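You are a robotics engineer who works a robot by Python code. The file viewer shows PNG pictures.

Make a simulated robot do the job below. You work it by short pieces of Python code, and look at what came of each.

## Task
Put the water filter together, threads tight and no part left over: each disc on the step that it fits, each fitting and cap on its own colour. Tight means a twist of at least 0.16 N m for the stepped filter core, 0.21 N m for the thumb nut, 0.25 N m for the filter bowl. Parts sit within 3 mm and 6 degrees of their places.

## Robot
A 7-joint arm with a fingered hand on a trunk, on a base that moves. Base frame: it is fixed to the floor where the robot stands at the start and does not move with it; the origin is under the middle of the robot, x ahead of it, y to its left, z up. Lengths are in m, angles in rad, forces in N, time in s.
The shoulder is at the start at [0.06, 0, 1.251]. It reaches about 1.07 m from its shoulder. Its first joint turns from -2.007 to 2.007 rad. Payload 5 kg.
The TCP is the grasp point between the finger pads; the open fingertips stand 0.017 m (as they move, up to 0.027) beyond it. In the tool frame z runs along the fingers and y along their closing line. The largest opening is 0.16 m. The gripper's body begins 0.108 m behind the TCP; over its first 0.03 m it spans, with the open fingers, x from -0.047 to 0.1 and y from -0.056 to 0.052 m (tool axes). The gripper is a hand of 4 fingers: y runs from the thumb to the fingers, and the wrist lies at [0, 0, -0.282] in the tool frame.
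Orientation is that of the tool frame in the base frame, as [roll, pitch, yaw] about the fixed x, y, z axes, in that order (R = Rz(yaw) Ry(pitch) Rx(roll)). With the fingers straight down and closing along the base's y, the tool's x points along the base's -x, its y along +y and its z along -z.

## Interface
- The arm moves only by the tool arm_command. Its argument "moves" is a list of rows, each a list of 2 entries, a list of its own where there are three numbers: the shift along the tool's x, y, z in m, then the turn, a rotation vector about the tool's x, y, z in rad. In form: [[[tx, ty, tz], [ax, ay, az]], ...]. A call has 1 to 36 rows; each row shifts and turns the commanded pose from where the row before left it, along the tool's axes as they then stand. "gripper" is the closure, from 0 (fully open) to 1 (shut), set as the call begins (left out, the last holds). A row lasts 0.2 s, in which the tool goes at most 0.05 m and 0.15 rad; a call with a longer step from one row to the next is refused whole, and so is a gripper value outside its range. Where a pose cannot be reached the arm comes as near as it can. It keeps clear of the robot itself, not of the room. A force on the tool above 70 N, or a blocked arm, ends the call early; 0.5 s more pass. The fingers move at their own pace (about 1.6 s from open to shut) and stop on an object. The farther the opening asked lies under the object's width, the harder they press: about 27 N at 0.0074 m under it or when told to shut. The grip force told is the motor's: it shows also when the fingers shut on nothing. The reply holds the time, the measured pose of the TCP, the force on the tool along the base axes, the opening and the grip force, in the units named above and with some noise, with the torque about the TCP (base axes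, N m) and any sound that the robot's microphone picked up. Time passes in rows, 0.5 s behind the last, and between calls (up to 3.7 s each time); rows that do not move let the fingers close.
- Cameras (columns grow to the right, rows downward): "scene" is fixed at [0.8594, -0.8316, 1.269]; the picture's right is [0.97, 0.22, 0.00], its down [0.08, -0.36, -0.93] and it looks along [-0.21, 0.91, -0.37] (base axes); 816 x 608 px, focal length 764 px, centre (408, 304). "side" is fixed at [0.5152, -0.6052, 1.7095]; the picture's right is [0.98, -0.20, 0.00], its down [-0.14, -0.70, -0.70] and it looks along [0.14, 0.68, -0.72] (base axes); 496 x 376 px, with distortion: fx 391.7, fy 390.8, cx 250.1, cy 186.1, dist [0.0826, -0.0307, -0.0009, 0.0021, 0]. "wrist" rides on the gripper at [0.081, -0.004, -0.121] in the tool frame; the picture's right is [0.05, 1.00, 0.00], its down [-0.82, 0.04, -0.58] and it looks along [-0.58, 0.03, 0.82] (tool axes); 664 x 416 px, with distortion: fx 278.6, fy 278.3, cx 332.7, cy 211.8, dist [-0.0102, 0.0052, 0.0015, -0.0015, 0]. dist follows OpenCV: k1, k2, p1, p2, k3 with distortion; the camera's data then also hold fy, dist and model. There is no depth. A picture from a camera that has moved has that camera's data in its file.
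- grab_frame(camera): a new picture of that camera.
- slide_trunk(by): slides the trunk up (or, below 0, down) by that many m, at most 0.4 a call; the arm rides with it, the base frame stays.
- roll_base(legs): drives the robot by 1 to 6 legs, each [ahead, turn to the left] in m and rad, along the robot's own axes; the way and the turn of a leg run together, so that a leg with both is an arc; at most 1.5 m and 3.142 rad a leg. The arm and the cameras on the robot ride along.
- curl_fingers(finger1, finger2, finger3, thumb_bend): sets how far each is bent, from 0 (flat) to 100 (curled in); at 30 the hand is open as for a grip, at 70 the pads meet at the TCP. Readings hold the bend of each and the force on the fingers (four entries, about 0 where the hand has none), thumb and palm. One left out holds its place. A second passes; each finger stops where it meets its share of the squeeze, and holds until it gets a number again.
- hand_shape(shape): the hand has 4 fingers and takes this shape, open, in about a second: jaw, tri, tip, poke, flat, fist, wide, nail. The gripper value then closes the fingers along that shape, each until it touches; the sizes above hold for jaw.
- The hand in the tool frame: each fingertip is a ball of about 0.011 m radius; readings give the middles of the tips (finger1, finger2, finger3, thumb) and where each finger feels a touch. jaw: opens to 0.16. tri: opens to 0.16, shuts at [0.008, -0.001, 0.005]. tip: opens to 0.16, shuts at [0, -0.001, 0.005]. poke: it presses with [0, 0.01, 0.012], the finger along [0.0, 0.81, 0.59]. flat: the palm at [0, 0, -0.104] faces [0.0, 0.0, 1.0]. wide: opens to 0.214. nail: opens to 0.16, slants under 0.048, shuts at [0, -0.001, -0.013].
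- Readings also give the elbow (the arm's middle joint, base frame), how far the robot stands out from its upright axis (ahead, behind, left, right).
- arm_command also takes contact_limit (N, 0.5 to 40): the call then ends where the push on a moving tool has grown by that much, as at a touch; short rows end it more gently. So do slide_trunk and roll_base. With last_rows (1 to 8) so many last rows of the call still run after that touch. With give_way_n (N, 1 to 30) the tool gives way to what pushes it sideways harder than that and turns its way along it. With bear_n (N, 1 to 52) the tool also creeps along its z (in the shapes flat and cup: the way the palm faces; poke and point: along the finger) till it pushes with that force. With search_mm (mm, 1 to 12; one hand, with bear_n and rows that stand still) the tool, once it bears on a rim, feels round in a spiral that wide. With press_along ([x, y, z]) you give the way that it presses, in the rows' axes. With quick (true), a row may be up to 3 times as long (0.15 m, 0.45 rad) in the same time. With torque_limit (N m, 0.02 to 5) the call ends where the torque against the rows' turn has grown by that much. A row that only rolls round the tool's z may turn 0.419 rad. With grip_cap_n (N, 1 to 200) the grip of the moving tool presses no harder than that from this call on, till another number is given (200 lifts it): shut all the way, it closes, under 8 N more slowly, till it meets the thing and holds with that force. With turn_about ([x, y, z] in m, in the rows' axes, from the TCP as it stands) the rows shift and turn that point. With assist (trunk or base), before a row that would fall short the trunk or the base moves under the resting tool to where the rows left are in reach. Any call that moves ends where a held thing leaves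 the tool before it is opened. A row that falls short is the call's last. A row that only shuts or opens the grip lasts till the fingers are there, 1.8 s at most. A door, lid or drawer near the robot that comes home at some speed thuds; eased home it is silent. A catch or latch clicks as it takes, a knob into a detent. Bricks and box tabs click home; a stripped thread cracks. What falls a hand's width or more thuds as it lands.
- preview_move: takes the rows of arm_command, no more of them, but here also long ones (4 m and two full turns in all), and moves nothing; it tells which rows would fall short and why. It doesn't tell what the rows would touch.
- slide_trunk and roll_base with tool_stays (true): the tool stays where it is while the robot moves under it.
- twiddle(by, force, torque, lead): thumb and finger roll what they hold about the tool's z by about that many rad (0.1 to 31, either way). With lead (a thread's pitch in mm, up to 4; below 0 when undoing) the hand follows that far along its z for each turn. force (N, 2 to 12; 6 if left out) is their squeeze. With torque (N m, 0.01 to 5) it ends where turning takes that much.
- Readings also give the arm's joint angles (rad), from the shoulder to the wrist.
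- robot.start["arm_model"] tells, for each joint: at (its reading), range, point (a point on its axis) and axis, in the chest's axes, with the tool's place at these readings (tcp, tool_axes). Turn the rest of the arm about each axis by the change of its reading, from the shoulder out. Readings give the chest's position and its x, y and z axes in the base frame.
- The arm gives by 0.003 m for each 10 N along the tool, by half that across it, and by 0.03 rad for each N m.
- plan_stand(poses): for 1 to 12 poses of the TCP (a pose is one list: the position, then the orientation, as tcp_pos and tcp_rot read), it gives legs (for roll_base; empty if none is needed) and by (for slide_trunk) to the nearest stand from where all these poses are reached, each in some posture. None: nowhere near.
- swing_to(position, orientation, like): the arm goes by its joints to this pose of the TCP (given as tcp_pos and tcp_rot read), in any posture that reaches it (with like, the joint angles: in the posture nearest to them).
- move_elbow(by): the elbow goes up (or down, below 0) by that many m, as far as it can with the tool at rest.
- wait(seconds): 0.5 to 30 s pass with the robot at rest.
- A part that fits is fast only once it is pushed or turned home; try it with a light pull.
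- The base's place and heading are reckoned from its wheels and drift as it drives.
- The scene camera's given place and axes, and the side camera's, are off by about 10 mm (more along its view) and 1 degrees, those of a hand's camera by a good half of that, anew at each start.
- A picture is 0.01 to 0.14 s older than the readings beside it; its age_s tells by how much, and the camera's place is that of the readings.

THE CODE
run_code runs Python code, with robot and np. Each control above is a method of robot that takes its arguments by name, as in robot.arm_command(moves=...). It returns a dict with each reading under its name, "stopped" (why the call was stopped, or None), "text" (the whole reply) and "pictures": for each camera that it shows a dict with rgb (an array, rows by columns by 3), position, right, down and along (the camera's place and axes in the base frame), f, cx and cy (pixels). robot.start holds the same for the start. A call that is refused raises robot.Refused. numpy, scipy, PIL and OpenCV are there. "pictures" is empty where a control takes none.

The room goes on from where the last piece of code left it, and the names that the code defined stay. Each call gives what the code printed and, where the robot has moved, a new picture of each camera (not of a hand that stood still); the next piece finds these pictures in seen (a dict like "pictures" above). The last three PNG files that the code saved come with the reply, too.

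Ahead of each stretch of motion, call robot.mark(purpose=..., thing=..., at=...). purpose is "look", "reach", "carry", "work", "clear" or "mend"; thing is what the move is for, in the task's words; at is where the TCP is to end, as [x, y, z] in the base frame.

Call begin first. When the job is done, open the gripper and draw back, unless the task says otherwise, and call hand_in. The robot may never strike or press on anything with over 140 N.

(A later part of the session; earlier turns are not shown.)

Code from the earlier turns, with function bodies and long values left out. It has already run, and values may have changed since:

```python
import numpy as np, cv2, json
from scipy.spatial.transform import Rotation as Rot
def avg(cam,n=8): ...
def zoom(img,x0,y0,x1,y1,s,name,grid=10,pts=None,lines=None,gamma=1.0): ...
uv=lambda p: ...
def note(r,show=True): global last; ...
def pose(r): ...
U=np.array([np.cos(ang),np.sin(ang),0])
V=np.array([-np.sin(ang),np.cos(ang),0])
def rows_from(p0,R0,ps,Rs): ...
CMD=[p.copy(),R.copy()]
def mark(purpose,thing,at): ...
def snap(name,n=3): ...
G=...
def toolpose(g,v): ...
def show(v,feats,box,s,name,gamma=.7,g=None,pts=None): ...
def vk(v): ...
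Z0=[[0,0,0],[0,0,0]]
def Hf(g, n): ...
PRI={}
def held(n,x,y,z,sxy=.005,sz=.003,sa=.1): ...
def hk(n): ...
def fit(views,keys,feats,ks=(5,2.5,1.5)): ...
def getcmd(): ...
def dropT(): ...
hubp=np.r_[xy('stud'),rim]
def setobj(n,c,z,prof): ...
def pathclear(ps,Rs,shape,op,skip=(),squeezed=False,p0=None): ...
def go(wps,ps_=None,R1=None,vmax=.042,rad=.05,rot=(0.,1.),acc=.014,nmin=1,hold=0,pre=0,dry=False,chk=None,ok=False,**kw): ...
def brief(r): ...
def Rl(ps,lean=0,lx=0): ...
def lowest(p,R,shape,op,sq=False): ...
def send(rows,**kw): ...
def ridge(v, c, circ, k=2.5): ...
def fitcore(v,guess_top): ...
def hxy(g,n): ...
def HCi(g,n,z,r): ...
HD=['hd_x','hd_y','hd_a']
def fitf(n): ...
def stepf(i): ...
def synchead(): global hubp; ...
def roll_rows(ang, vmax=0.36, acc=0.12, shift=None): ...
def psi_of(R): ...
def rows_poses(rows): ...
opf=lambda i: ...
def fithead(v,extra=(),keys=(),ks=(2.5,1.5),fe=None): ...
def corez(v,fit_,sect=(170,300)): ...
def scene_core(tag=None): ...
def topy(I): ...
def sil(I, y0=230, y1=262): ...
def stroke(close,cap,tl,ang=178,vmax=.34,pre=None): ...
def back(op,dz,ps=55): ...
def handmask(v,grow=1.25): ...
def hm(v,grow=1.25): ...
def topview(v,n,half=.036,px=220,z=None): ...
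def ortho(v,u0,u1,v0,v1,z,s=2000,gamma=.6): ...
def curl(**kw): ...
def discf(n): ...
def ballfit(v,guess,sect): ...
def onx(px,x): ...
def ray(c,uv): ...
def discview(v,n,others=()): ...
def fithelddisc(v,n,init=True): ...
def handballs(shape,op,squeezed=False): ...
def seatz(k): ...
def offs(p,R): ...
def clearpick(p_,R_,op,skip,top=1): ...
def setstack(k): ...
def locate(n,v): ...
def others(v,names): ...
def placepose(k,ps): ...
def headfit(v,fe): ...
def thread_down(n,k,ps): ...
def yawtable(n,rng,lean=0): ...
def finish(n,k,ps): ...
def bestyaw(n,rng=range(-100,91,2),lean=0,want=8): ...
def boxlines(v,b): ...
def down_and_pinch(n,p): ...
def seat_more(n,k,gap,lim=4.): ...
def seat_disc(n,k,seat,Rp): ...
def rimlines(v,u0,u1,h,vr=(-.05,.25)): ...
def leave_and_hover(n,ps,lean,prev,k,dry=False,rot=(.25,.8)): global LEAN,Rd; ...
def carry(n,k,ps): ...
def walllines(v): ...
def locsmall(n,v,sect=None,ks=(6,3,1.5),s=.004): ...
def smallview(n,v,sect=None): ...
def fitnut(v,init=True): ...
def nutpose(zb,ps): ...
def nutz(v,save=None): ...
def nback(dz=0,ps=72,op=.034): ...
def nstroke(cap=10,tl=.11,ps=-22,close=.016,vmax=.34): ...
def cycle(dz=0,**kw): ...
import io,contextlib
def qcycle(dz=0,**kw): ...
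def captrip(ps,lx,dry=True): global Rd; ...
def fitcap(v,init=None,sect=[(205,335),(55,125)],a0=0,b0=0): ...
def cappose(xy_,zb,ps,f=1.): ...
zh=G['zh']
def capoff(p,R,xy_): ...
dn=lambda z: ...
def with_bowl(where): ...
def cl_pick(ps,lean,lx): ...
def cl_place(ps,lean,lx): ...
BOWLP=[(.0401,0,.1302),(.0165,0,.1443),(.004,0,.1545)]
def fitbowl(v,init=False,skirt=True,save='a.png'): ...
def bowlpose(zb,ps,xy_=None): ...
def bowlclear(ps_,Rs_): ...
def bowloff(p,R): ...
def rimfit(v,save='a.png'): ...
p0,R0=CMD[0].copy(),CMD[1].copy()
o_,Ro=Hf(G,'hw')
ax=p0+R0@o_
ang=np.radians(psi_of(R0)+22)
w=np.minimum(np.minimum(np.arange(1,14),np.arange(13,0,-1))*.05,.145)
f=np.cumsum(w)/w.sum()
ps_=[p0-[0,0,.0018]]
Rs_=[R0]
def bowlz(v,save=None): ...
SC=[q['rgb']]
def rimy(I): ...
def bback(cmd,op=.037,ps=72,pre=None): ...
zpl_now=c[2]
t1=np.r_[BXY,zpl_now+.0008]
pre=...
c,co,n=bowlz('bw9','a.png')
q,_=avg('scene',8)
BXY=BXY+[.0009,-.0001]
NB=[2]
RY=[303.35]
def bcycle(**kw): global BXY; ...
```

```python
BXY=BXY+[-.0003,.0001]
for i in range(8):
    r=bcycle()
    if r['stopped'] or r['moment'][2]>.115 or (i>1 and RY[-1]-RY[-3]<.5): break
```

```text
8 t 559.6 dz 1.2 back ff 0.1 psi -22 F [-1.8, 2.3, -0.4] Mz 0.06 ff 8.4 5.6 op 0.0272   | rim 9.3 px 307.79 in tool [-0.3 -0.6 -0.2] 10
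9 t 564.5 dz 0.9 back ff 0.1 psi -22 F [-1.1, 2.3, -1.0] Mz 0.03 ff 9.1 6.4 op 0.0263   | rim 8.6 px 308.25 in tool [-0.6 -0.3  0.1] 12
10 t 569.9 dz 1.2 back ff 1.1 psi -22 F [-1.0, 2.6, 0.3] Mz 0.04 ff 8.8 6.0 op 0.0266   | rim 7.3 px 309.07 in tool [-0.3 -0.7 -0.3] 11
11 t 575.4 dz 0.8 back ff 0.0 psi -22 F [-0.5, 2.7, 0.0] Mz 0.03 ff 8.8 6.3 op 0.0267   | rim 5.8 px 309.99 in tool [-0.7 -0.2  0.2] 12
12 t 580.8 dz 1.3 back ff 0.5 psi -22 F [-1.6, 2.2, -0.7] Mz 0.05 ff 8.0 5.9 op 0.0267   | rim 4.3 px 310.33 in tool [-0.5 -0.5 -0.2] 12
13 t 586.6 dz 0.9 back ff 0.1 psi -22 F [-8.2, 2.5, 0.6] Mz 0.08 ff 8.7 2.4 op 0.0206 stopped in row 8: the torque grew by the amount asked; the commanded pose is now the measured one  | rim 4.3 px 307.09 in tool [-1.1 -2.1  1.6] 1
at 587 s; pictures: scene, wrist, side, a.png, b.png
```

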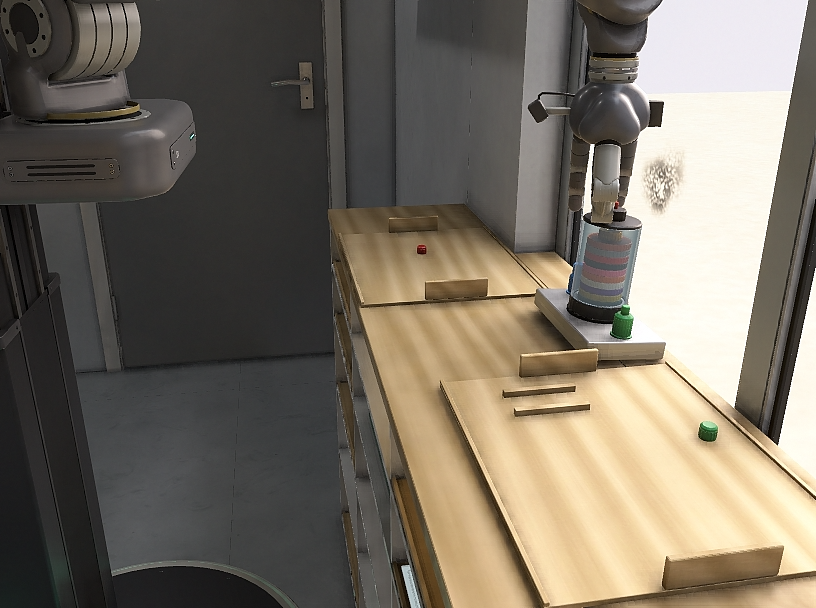

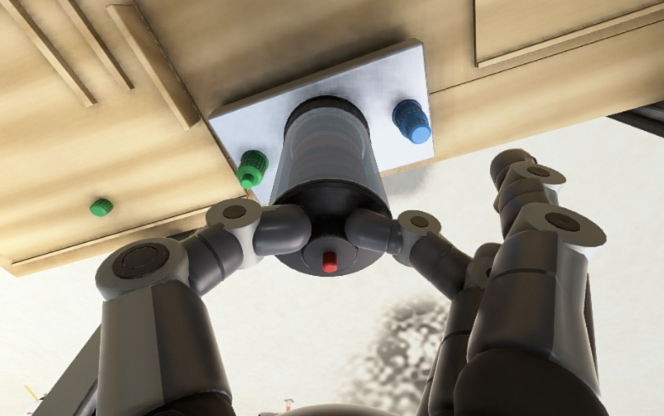

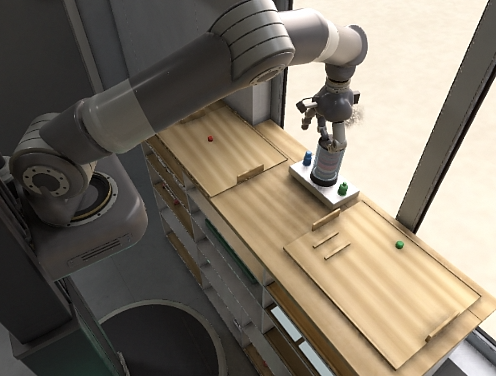

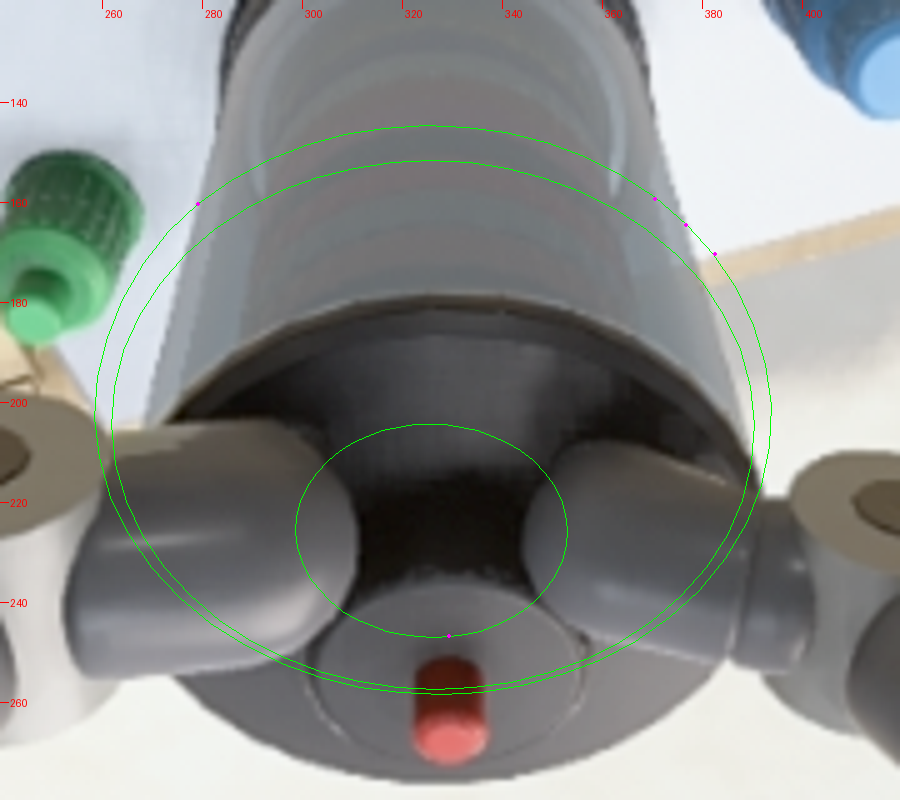

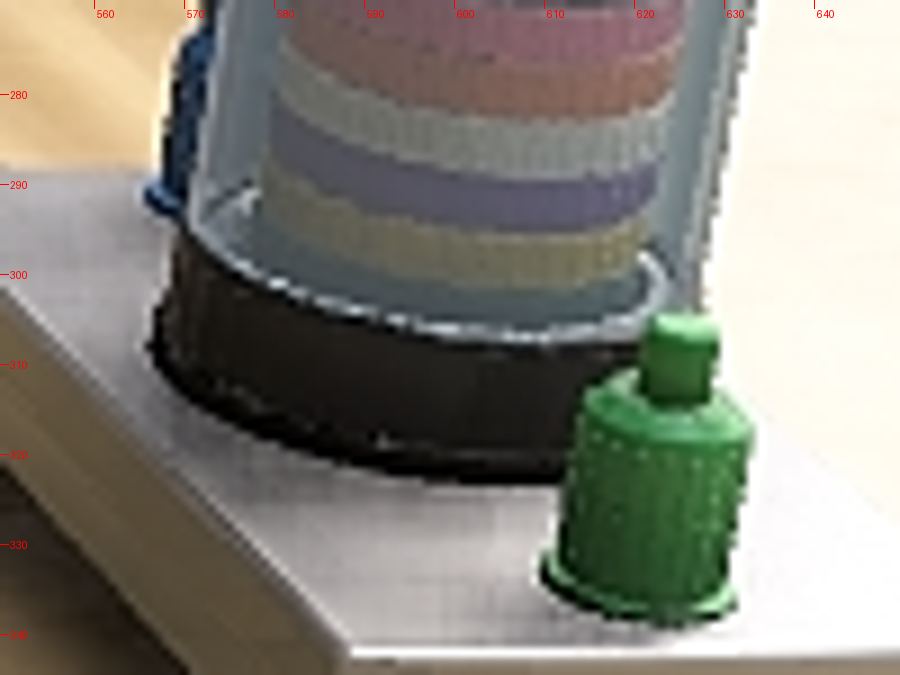

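```python
brief(last); print(CMD[0],psi_of(CMD[1]))
v='bw_m0'; snap(v,4); T='T'+v
held('hw',-.017,-.0003,-.002,sxy=.004,sz=.003,sa=.08); G['hw_b']=.08; PRI['hw_b']=(.08,.08)
o=fit([T],hk('hw'),[(T,'hw',[(205,335),(50,130)]),(T,'hw_s',[(215,325)])],ks=(6,3,2)); print(o[:2],{k[3:]:float(round(G[k]*1e3,1)) for k in o[2]})
show(T,['hw','hw_p','hw_k','hw_s'],(240,80,420,290),5,'a.png'); dropT()
p,R=pose(last); o_,Ro=Hf(G,'hw'); c=p+R@o_; axw=-(R@Ro)[:,2]; print('plate centre uv',uv(c),'vs hub',uv(np.r_[hubp[:2],0]),'axis in uv',axw@U,axw@V)
q,_=avg('scene',6); zoom(q['rgb'],510,180,690,375,5,'b.png');
```

```text
t 586.6 stop: stopped in row 8: the torque grew by the amount asked; the commanded pose is now the measu | tcp [0.8864 0.1876 1.0041] uv [ 0.8837 -0.2002] psi -21.8 tilt [0.0019 0.0027] | d_cmd [0. 0. 0.]
   F [-8.2, 2.5, 0.6] M [-0.1, -0.04, 0.08] open 0.0206 grip 9.8 ff [0.1, 8.7, 0.1, 0.0, 2.4, 0.0] j7 -1.138
   tips [[0.0299, 0.0943, 0.0049], [0.0004, 0.0183, -0.0132], [-0.0298, 0.1062, -0.0011], [-0.0007, -0.0222, -0.0164]] {'touch': [None, [-0.0064, 0.0111, -0.0042], None, [0.0008, -0.0232, -0.004]]}
[0.8864 0.1876 1.0041] -21.81328976520598
(np.float64(7.75951541655537), 53) {'x': -16.1, 'y': 0.0, 'z': -3.5, 'a': 28.9, 'b': 86.3}
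plate centre uv [[ 0.8986 -0.2061  1.0077]] vs hub [[ 0.8865 -0.2081  0.    ]] axis in uv 0.08790398466073054 -0.0069223814176435266
at 587 s; pictures: a.png, b.png
```

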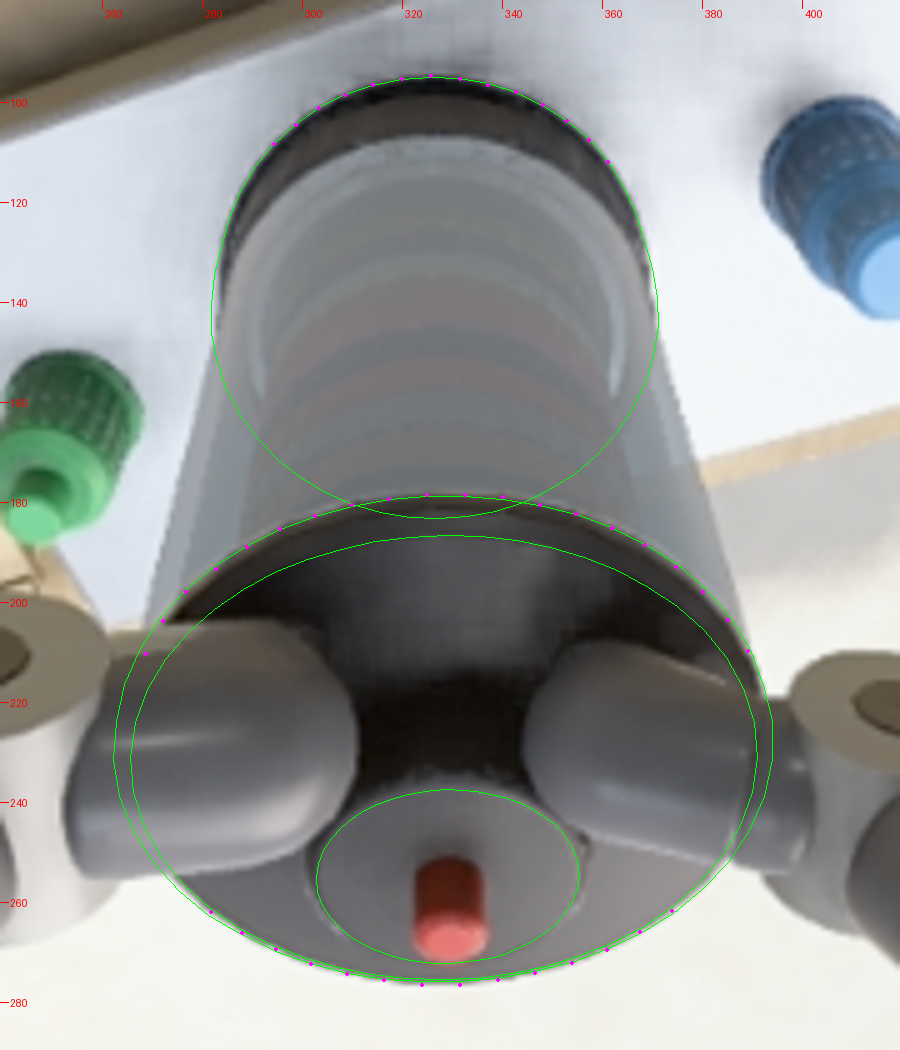

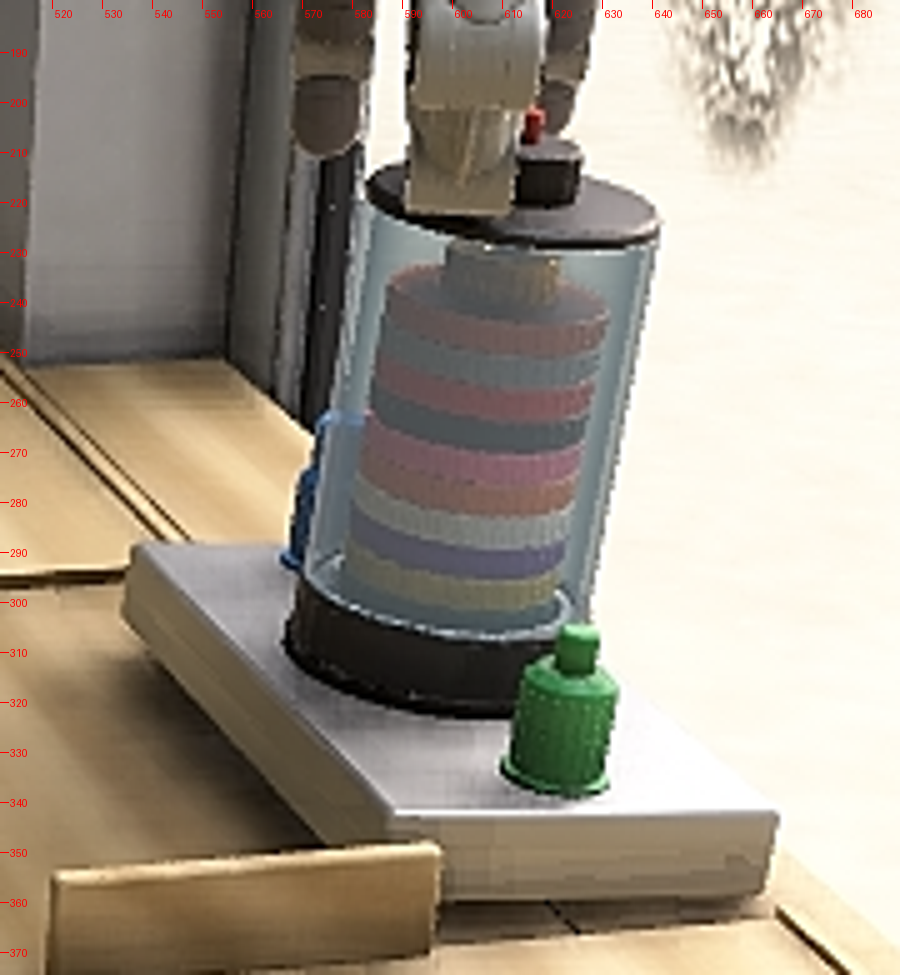

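```python
tgt=CMD[0]-.0155*U+[0,0,-.002]; mark('mend','filter bowl',tgt)
r=go([tgt],vmax=.0015,acc=.0008)
v='bw_m1'; snap(v,4); q,_=avg('scene',6); zoom(q['rgb'],510,180,690,375,5,'b.png')
show(v,['rs','mg','mb'],(200,30,460,290),4,'a.png');
```

```text
t 588.3 stop: stopped in row 7: the held thing left the tool; the commanded pose is now the measured one | tcp [0.8785 0.1833 1.0033] uv [ 0.8747 -0.2008] psi -21.9 tilt [0.0028 0.0037] | d_cmd [6.2 2.2 1.2]
   F [-6.1, -0.6, 0.6] M [-0.04, -0.03, 0.04] open 0.0167 grip 8.0 ff [0.1, 6.6, 0.0, 0.0, 4.9, 0.0] j7 -1.112
   tips [[0.0299, 0.0943, 0.0049], [0.0001, 0.0165, -0.012], [-0.0298, 0.1062, -0.0011], [0.0, -0.0221, -0.0148]] {'touch': [None, [-0.0063, 0.0099, -0.0042], None, [-0.0081, -0.0133, -0.0058]]}
Traceback (most recent call last):
  File "code233", line 2, in <module>
    r=go([tgt],vmax=.0015,acc=.0008)
  File "code59", line 14, in go
    if r['stopped'] and not('contact_limit' in kw and 'force on the tool changed' in r['stopped']): raise Halt(r['stopped'])
                                                                                                    ^^^^^^^^^^^^^^^^^^^^^^^^
Halt: stopped in row 7: the held thing left the tool; the commanded pose is now the measured one
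at 588 s; pictures: scene, wrist, side
```

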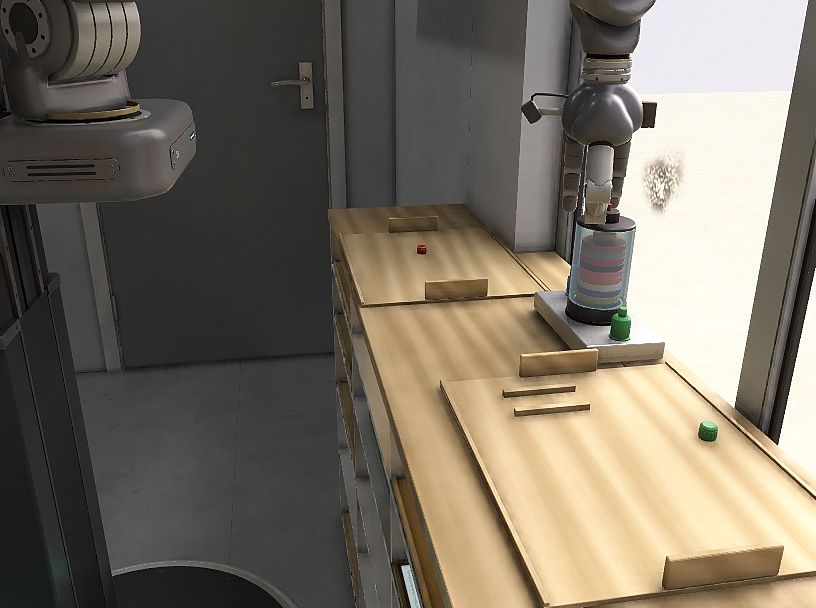

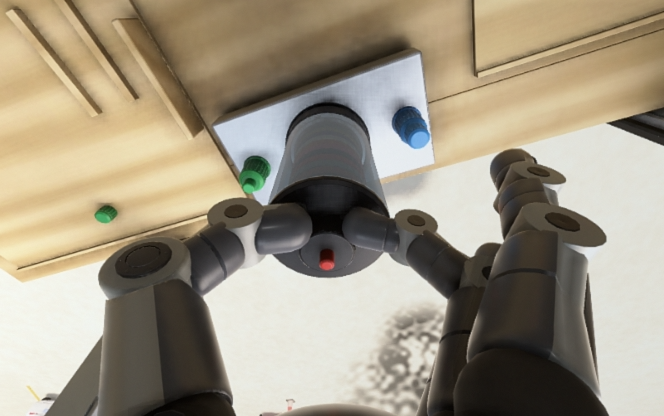

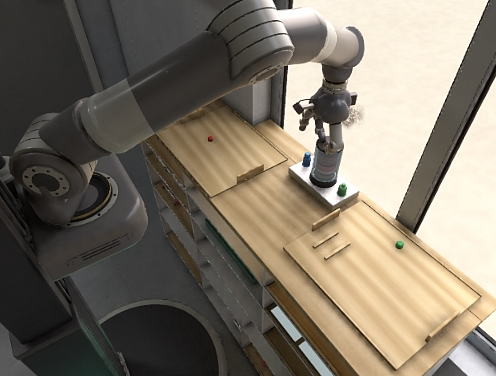

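```python
CMD[:]=getcmd(); tgt=CMD[0]-.0085*U+[0,0,-.001]; mark('mend','filter bowl',tgt)
r=go([tgt],vmax=.0015,acc=.001)
v='bw_m1'; snap(v,4); q,_=avg('scene',6); zoom(q['rgb'],510,180,690,375,5,'b.png')
show(v,['rs','mg','mb'],(200,30,460,290),4,'a.png');
```

```text
t 590.0 stop:  | tcp [0.8742 0.1803 1.0027] uv [ 0.8695 -0.2017] psi -21.9 tilt [0.0038 0.0038] | d_cmd [-0.2 -0.1  0.9]
   F [-0.2, 0.2, 1.4] M [-0.01, 0.0, 0.02] open 0.0164 grip 0.6 ff [0.0, 1.3, 0.1, 0.0, 0.8, 0.0] j7 -1.101
   tips [[0.0303, 0.1214, -0.0122], [-0.0004, 0.0183, -0.0122], [-0.0299, 0.1186, -0.0092], [0.0003, -0.0222, -0.0138]] {'touch': [None, [-0.0016, 0.0161, -0.0051], None, [0.0003, -0.0216, -0.0027]]}
at 590 s; pictures: scene, wrist, side, b.png, a.png
```

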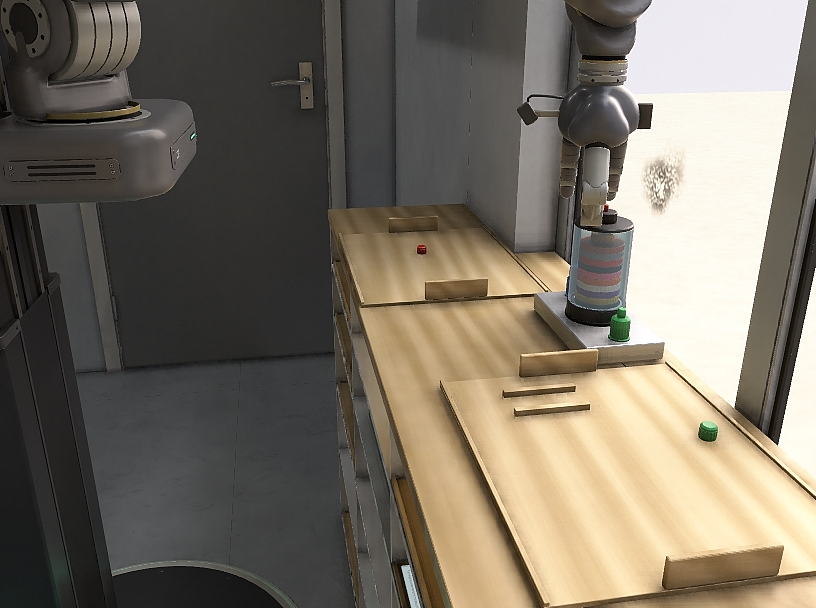

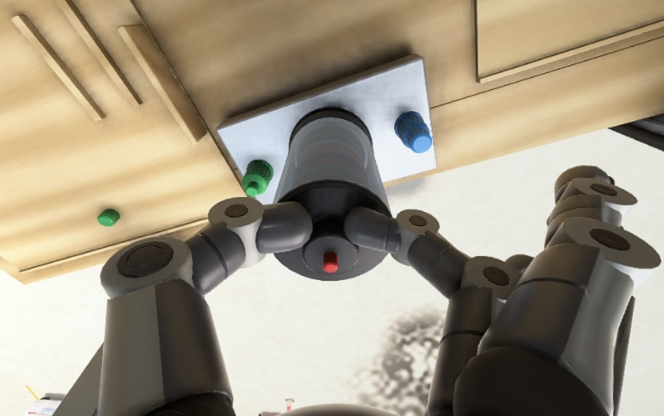

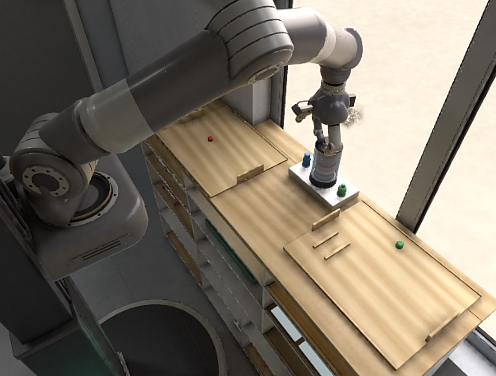

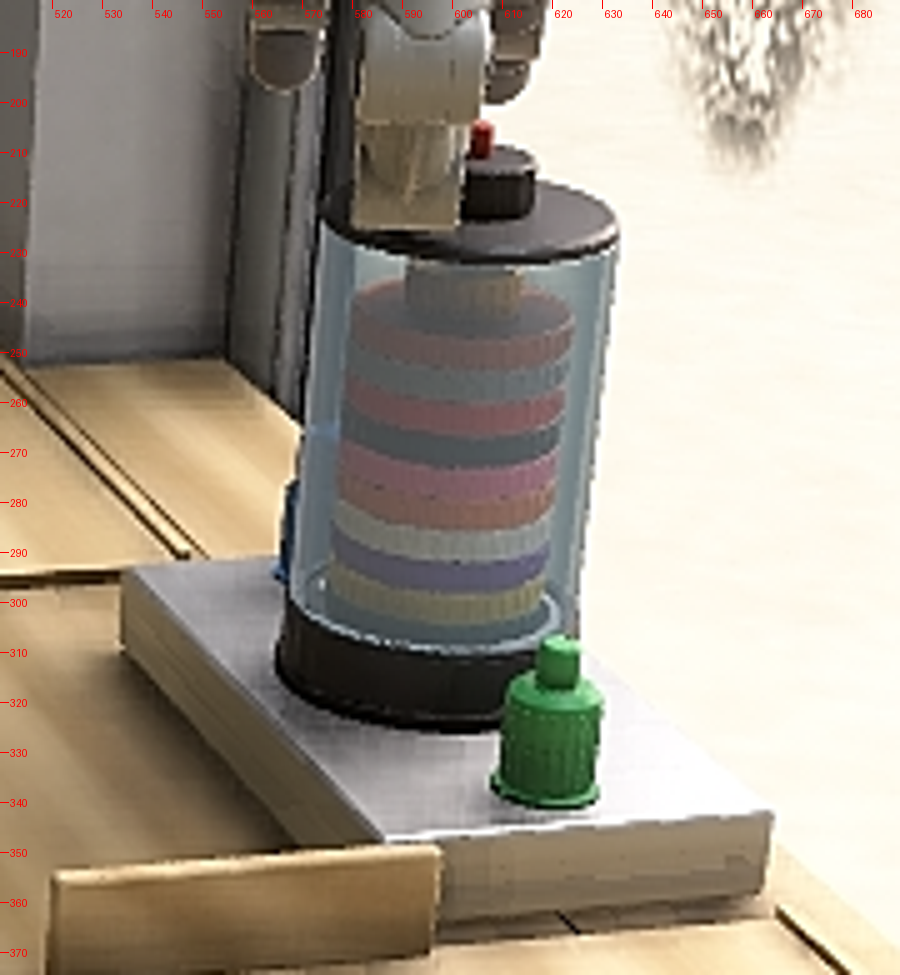

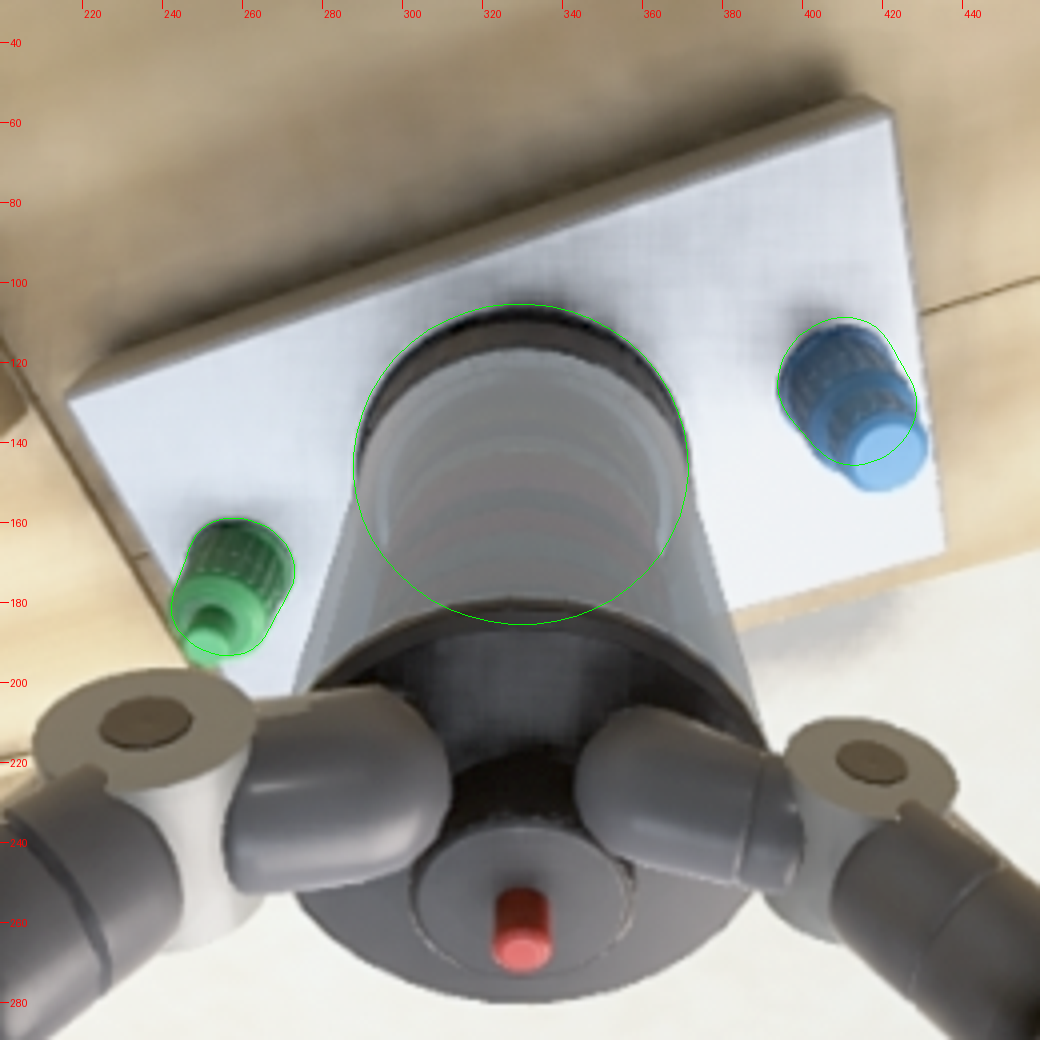

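```python
v='bw_m1'
for k_ in HD: PRI[k_]=(G[k_],.0015 if k_!='hd_a' else .02)
old=[G[k_] for k_ in HD]
o=fit([v],vk(v)+HD,[(v,'rs',[(200,340)]),(v,'mg',[(170,400)]),(v,'mb',[(160,350)])],ks=(3,2,1.5)); p,R=toolpose(G,v); synchead()
print(o[:2],'head moved',[(round((G[k_]-x)*1e3,2)) for k_,x in zip(HD,old)],'tool-CMD',((p-CMD[0])*1e3).round(1))
T='T'+v; d=R.T@(np.r_[hubp[:2],zh+.0035+G['bowl_H']]-p); held('hw',*d,sxy=.001,sz=.002,sa=.006)
o=fit([T],hk('hw'),[(T,'hw',[(215,325),(45,135)]),(T,'hw_p',[(225,315)]),(T,'hw_k',[(240,300),(20,160)])],ks=(3,2,1.5)); print(o[:2],{k[3:]:float(round(G[k]*1e3,1)) for k in o[2]},d*1e3)
show(T,['hw','hw_p','hw_k'],(240,150,420,290),5,'a.png'); dropT()
o_,Ro=Hf(G,'hw'); c=p+R@o_; print('plate centre',c,'rim',(c[2]-G['bowl_H']-zh)*1e3,'-hub',(c[:2]-hubp[:2])*1e3)
```

```text
hub uv 0.8873530056099697 -0.20825993762969044 ang -0.01956116017483714 core_z 0.0
(np.float64(17.48914978472782), 85) head moved [np.float64(0.84), np.float64(0.25), np.float64(-11.67)] tool-CMD [-0.4 -0.5  0.5]
(np.float64(14.580784985962241), 60) {'x': -19.5, 'y': 1.1, 'z': -0.9, 'a': 1.2, 'b': 3.0} [-19.1732   0.9182   0.7648]
plate centre [0.8934 0.1819 1.0034] rim 5.208340144926882 -hub [0.2875 0.1542]
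at 590 s; pictures: a.png
```

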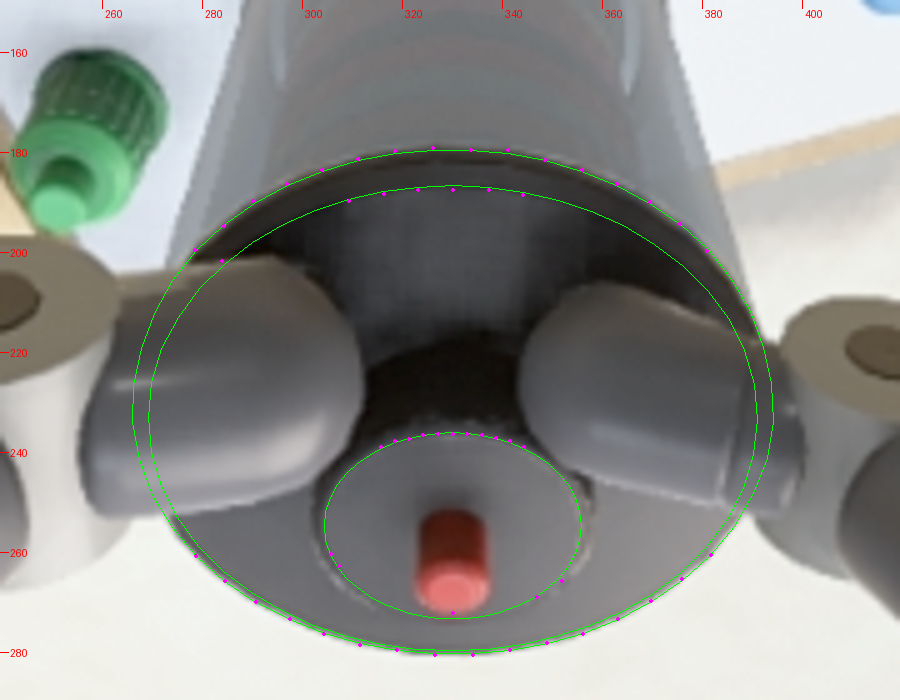

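```python
setobj('bowl',hubp[:2],c[2]-G['bowl_H'],BOWLP); zpl=c[2]
BXY=hubp[:2]+[.0008,.0000]; t1=np.r_[BXY,zpl+.0012]; mark('mend','filter bowl',t1)
p0,R0=CMD[0].copy(),CMD[1].copy(); R1=Rl(psi_of(R0))
ps_=[p0+[0,0,.002],p0+[0,0,.002]]; a=ps_[-1]; ps_+=[a+(t1-a)*t for t in(.25,.75,1)]; Rs_=[R0,R0,R1,R1,R1]
rows=rows_from(p0,R0,ps_,Rs_)+roll_rows(-np.radians(62-psi_of(R1)),vmax=.36,acc=.15)
r=send(rows,gripper=1-.041/.16)
held('hw',0,0,.001); c,co,n=bowlz('bw_f0','a.png'); print('rim',(c[2]-G['bowl_H']-zh)*1e3,'plate in tool',Hf(G,'hw')[0]*1e3,co,n)
```

```text
t 592.7 stop:  | tcp [0.894  0.1812 1.0043] uv [ 0.8879 -0.2091] psi 62.4 tilt [0.0007 0.003 ] | d_cmd [ 0.  -0.6 -0.3]
   F [0.4, 1.0, -0.1] M [0.01, -0.02, -0.03] open 0.0403 grip 0.1 ff [0.1, 0.0, 0.0, 0.0, 0.0, 0.0] j7 -2.601
   tips [[0.0298, 0.1251, -0.0149], [-0.0004, 0.0305, -0.0119], [-0.0292, 0.1243, -0.0147], [0.0001, -0.0331, -0.014]] {}
rim 5.1183029527596124 plate in tool [-0.8355  0.2078  1.0342] 8.59455792989981 79
at 593 s; pictures: scene, wrist, side, a.png
```

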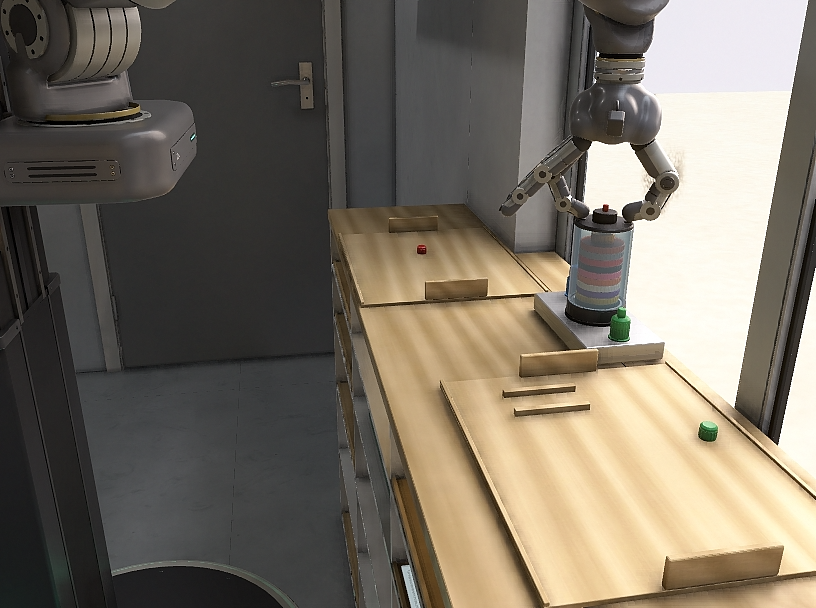

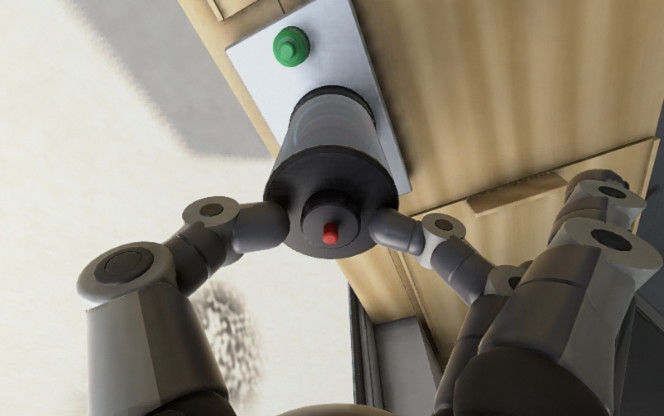

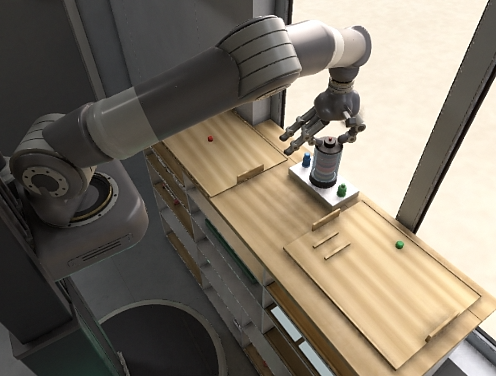

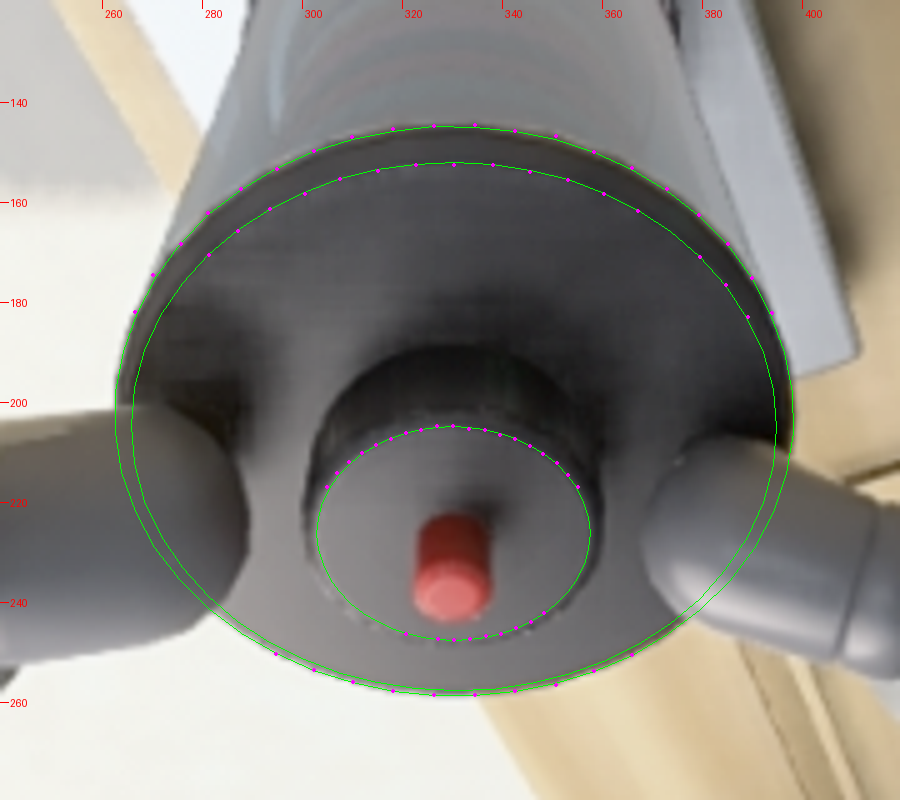

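```python
mark('work','filter bowl',np.r_[hubp[:2],zpl-.002])
r=send([[[-.0008,.0008,.0018],[0,0,0]],[[0,0,.0014],[0,0,0]]])
r=send([[[0,0,.0004],[0,0,0]],Z0,Z0],gripper=1-.012/.16,grip_cap_n=24)
c,co,n=bowlz('bw_f1','a.png'); print('rim',(c[2]-G['bowl_H']-zh)*1e3,'plate in tool',Hf(G,'hw')[0]*1e3,co,n)
```

```text
t 593.3 stop:  | tcp [0.8924 0.1824 1.0027] uv [ 0.8869 -0.2074] psi 62.1 tilt [0.0007 0.002 ] | d_cmd [-0.8 -0.2  1.3]
   F [0.2, -0.2, 1.6] M [0.0, 0.01, 0.02] open 0.0409 grip 0.0 ff [0.0, 2.0, 0.1, 0.1, 0.0, 0.0] j7 -2.594
   tips [[0.0298, 0.1251, -0.0149], [-0.0004, 0.0305, -0.0119], [-0.0292, 0.1243, -0.0147], [0.0001, -0.0331, -0.014]] {'touch': [None, [0.0009, 0.024, -0.0008], None, None]}
t 595.0 stop:  | tcp [0.8942 0.1824 1.0015] uv [ 0.8886 -0.2081] psi 62.1 tilt [0.0007 0.002 ] | d_cmd [ 1.  -0.2  0.5]
   F [0.7, -0.2, -0.2] M [0.04, 0.0, -0.03] open 0.0268 grip 23.9 ff [0.1, 20.3, 0.0, 0.0, 20.9, 0.1] j7 -2.59
   tips [[0.0303, 0.1016, 0.0015], [-0.0002, 0.0226, -0.0126], [-0.0306, 0.1011, 0.0019], [-0.0001, -0.0259, -0.0153]] {'mean force': [-0.13, -0.06, 0.39], 'touch': [None, [-0.0003, 0.0144, -0.0133], None, [-0.0002, -0.0166, -0.0131]]}
rim 5.3612768861067694 plate in tool [-0.3854 -0.9348 -2.0098] 12.356455566388972 76
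at 595 s; pictures: scene, wrist, side, a.png
```

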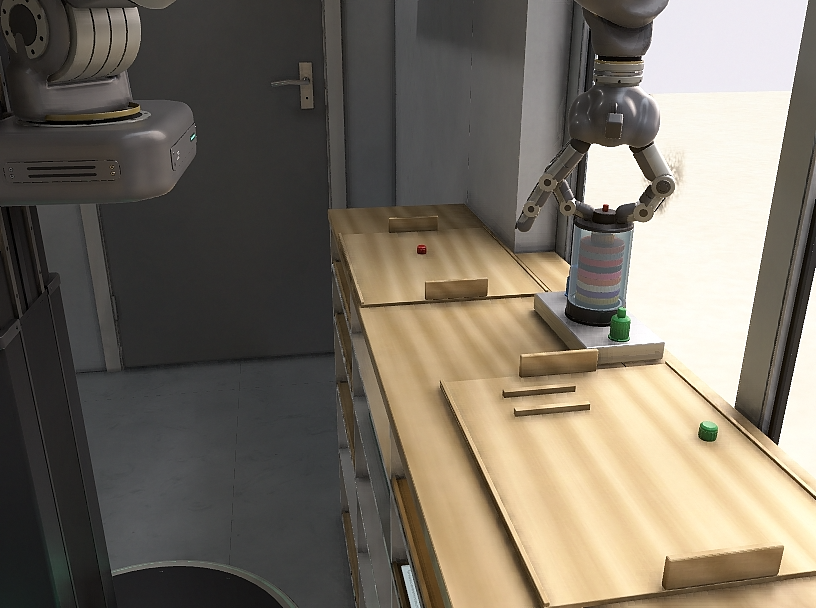

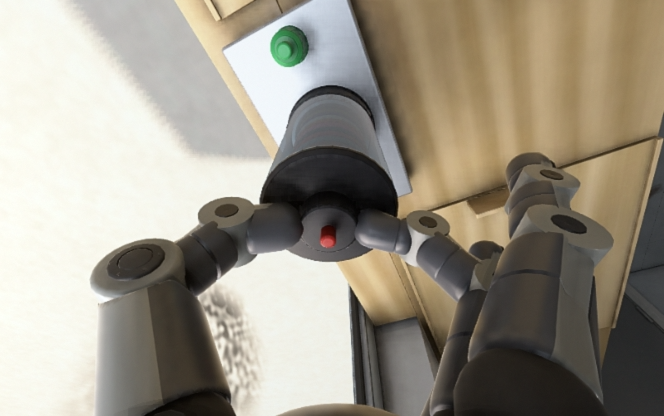

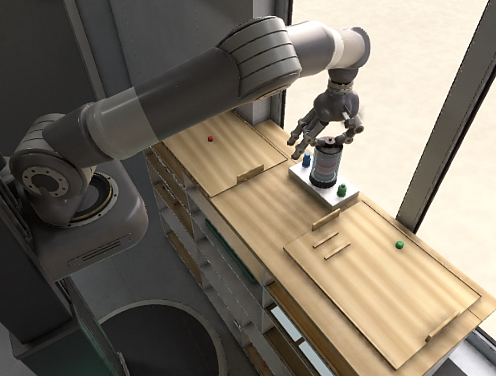

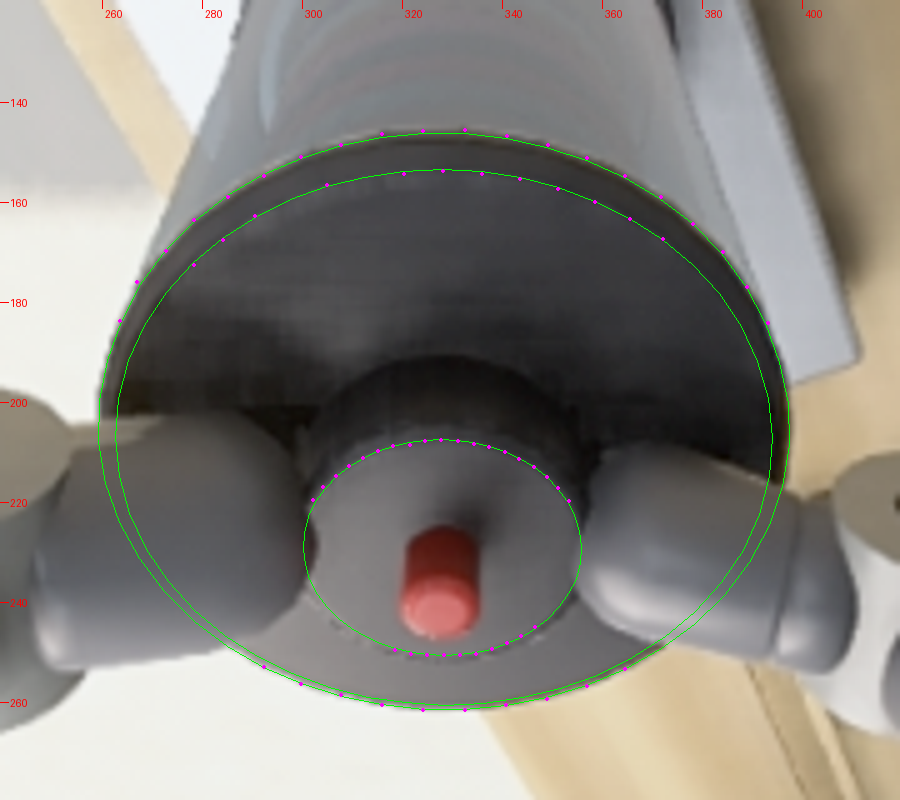

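```python
oo=np.array([G['hw_x'],G['hw_y'],0])
def trow(a): return [[float(x) for x in oo-Rot.from_rotvec([0,0,a]).as_matrix()@oo],[0,0,a]]
r=send([trow(.045)]*22,torque_limit=.21)
c,co,n=bowlz('bw_f2','a.png'); print('rim',(c[2]-G['bowl_H']-zh)*1e3,'plate in tool',Hf(G,'hw')[0]*1e3,co,n)
```

```text
t 596.2 stop: stopped in row 4: the torque grew by the amount asked; the commanded pose is now the measu | tcp [0.8942 0.1826 1.0015] uv [ 0.8886 -0.208 ] psi 57.0 tilt [ 0.0026 -0.0004] | d_cmd [ 0.8 -1.   0.5]
   F [-0.3, 0.3, 0.5] M [0.01, 0.0, 0.08] open 0.0268 grip 23.8 ff [0.0, 20.5, 0.0, 0.0, 21.1, 0.0] j7 -2.501
   tips [[0.0301, 0.0966, 0.005], [-0.0002, 0.0226, -0.0126], [-0.0302, 0.0936, 0.0049], [-0.0001, -0.0259, -0.0153]] {'touch': [None, [0.0003, 0.0147, -0.0126], None, [-0.001, -0.017, -0.0135]]}
rim 5.485307593677491 plate in tool [-0.241  -0.9284 -2.1328] 10.113010110936825 81
at 596 s; pictures: scene, wrist, side, a.png
```

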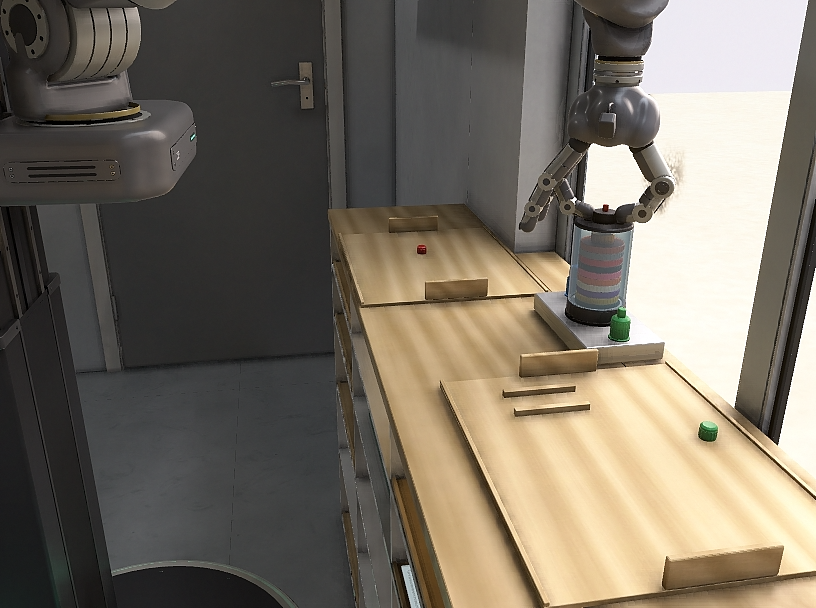

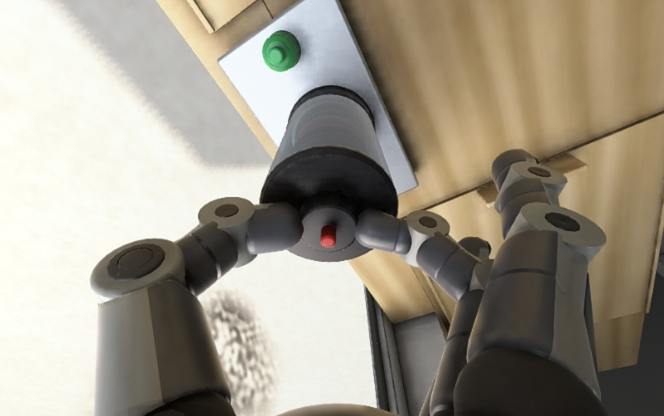

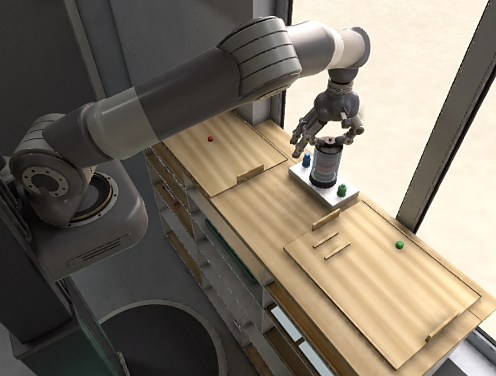

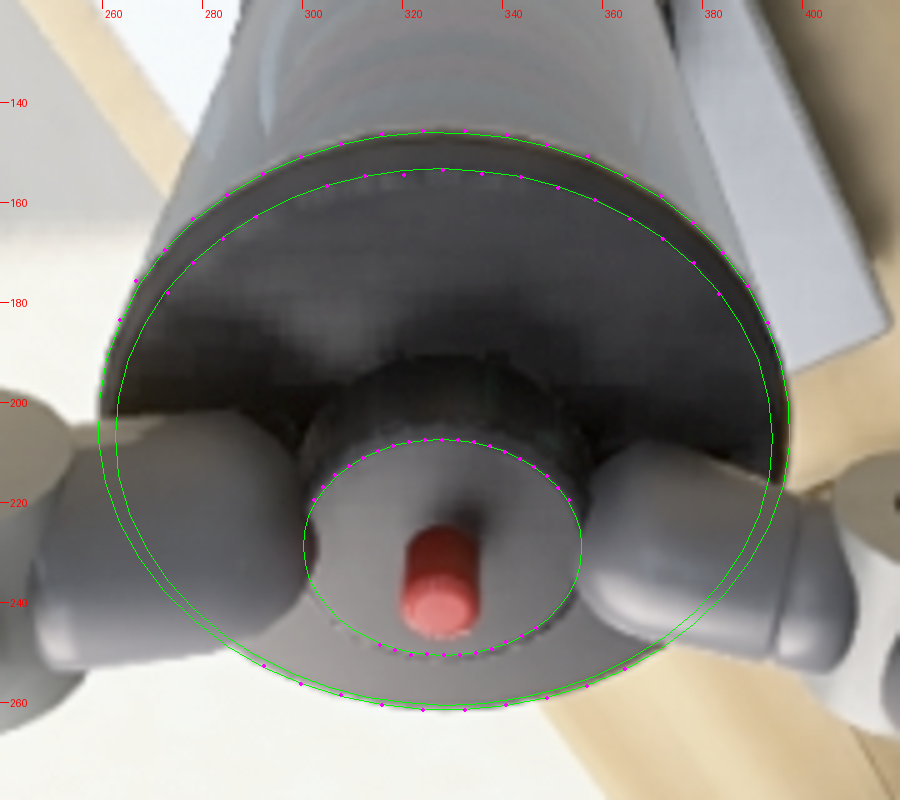

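```python
CMD[:]=getcmd()
for i in range(8):
    m=last['moment'][2]; a=.024 if m<.2 else .015
    r=send([trow(a)]*2+[Z0])
    F=np.array(r['contact_force'])
    if r['moment'][2]>=.315 or r['stopped'] or np.hypot(*F[:2])>4 or r['opening']<.024 or r.get('heard'): break
c,co,n=bowlz('bw_f3','a.png'); print('rim',(c[2]-G['bowl_H']-zh)*1e3,'plate in tool',Hf(G,'hw')[0]*1e3,co,n)
p,R=headfit('bw_f3',[('rs',[(235,305)]),('mg',)])
q,_=avg('scene',8); zoom(q['rgb'],550,270,650,345,9,'b.png');
```

```text
t 597.0 stop:  | tcp [0.8942 0.1828 1.0015] uv [ 0.8887 -0.2078] psi 54.3 tilt [ 0.0016 -0.0003] | d_cmd [ 0.8  0.5 -0. ]
   F [0.8, -0.2, 0.5] M [0.01, 0.0, 0.33] open 0.0267 grip 23.8 ff [0.0, 18.8, 0.0, 0.1, 19.9, 0.0] j7 -2.456
   tips [[0.0301, 0.0966, 0.005], [0.0, 0.0223, -0.0129], [-0.0302, 0.0936, 0.0049], [-0.0001, -0.0259, -0.0153]] {'touch': [None, [0.0006, 0.0148, -0.0129], None, [-0.0008, -0.0168, -0.0143]]}
rim 5.610702252566546 plate in tool [-0.0298 -0.9641 -2.259 ] 8.740507499460268 79
bw_f3 (np.float64(5.694513852916613), 66) head moved [np.float64(0.38), np.float64(0.01), np.float64(-1.07)] tool-CMD [-0.6 -0.1 -0.4]
hub uv 0.8877011041564771 -0.20840761264169624 ang -0.020626984442810612 core_z 0.0
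at 597 s; pictures: scene, wrist, side, a.png, b.png
```

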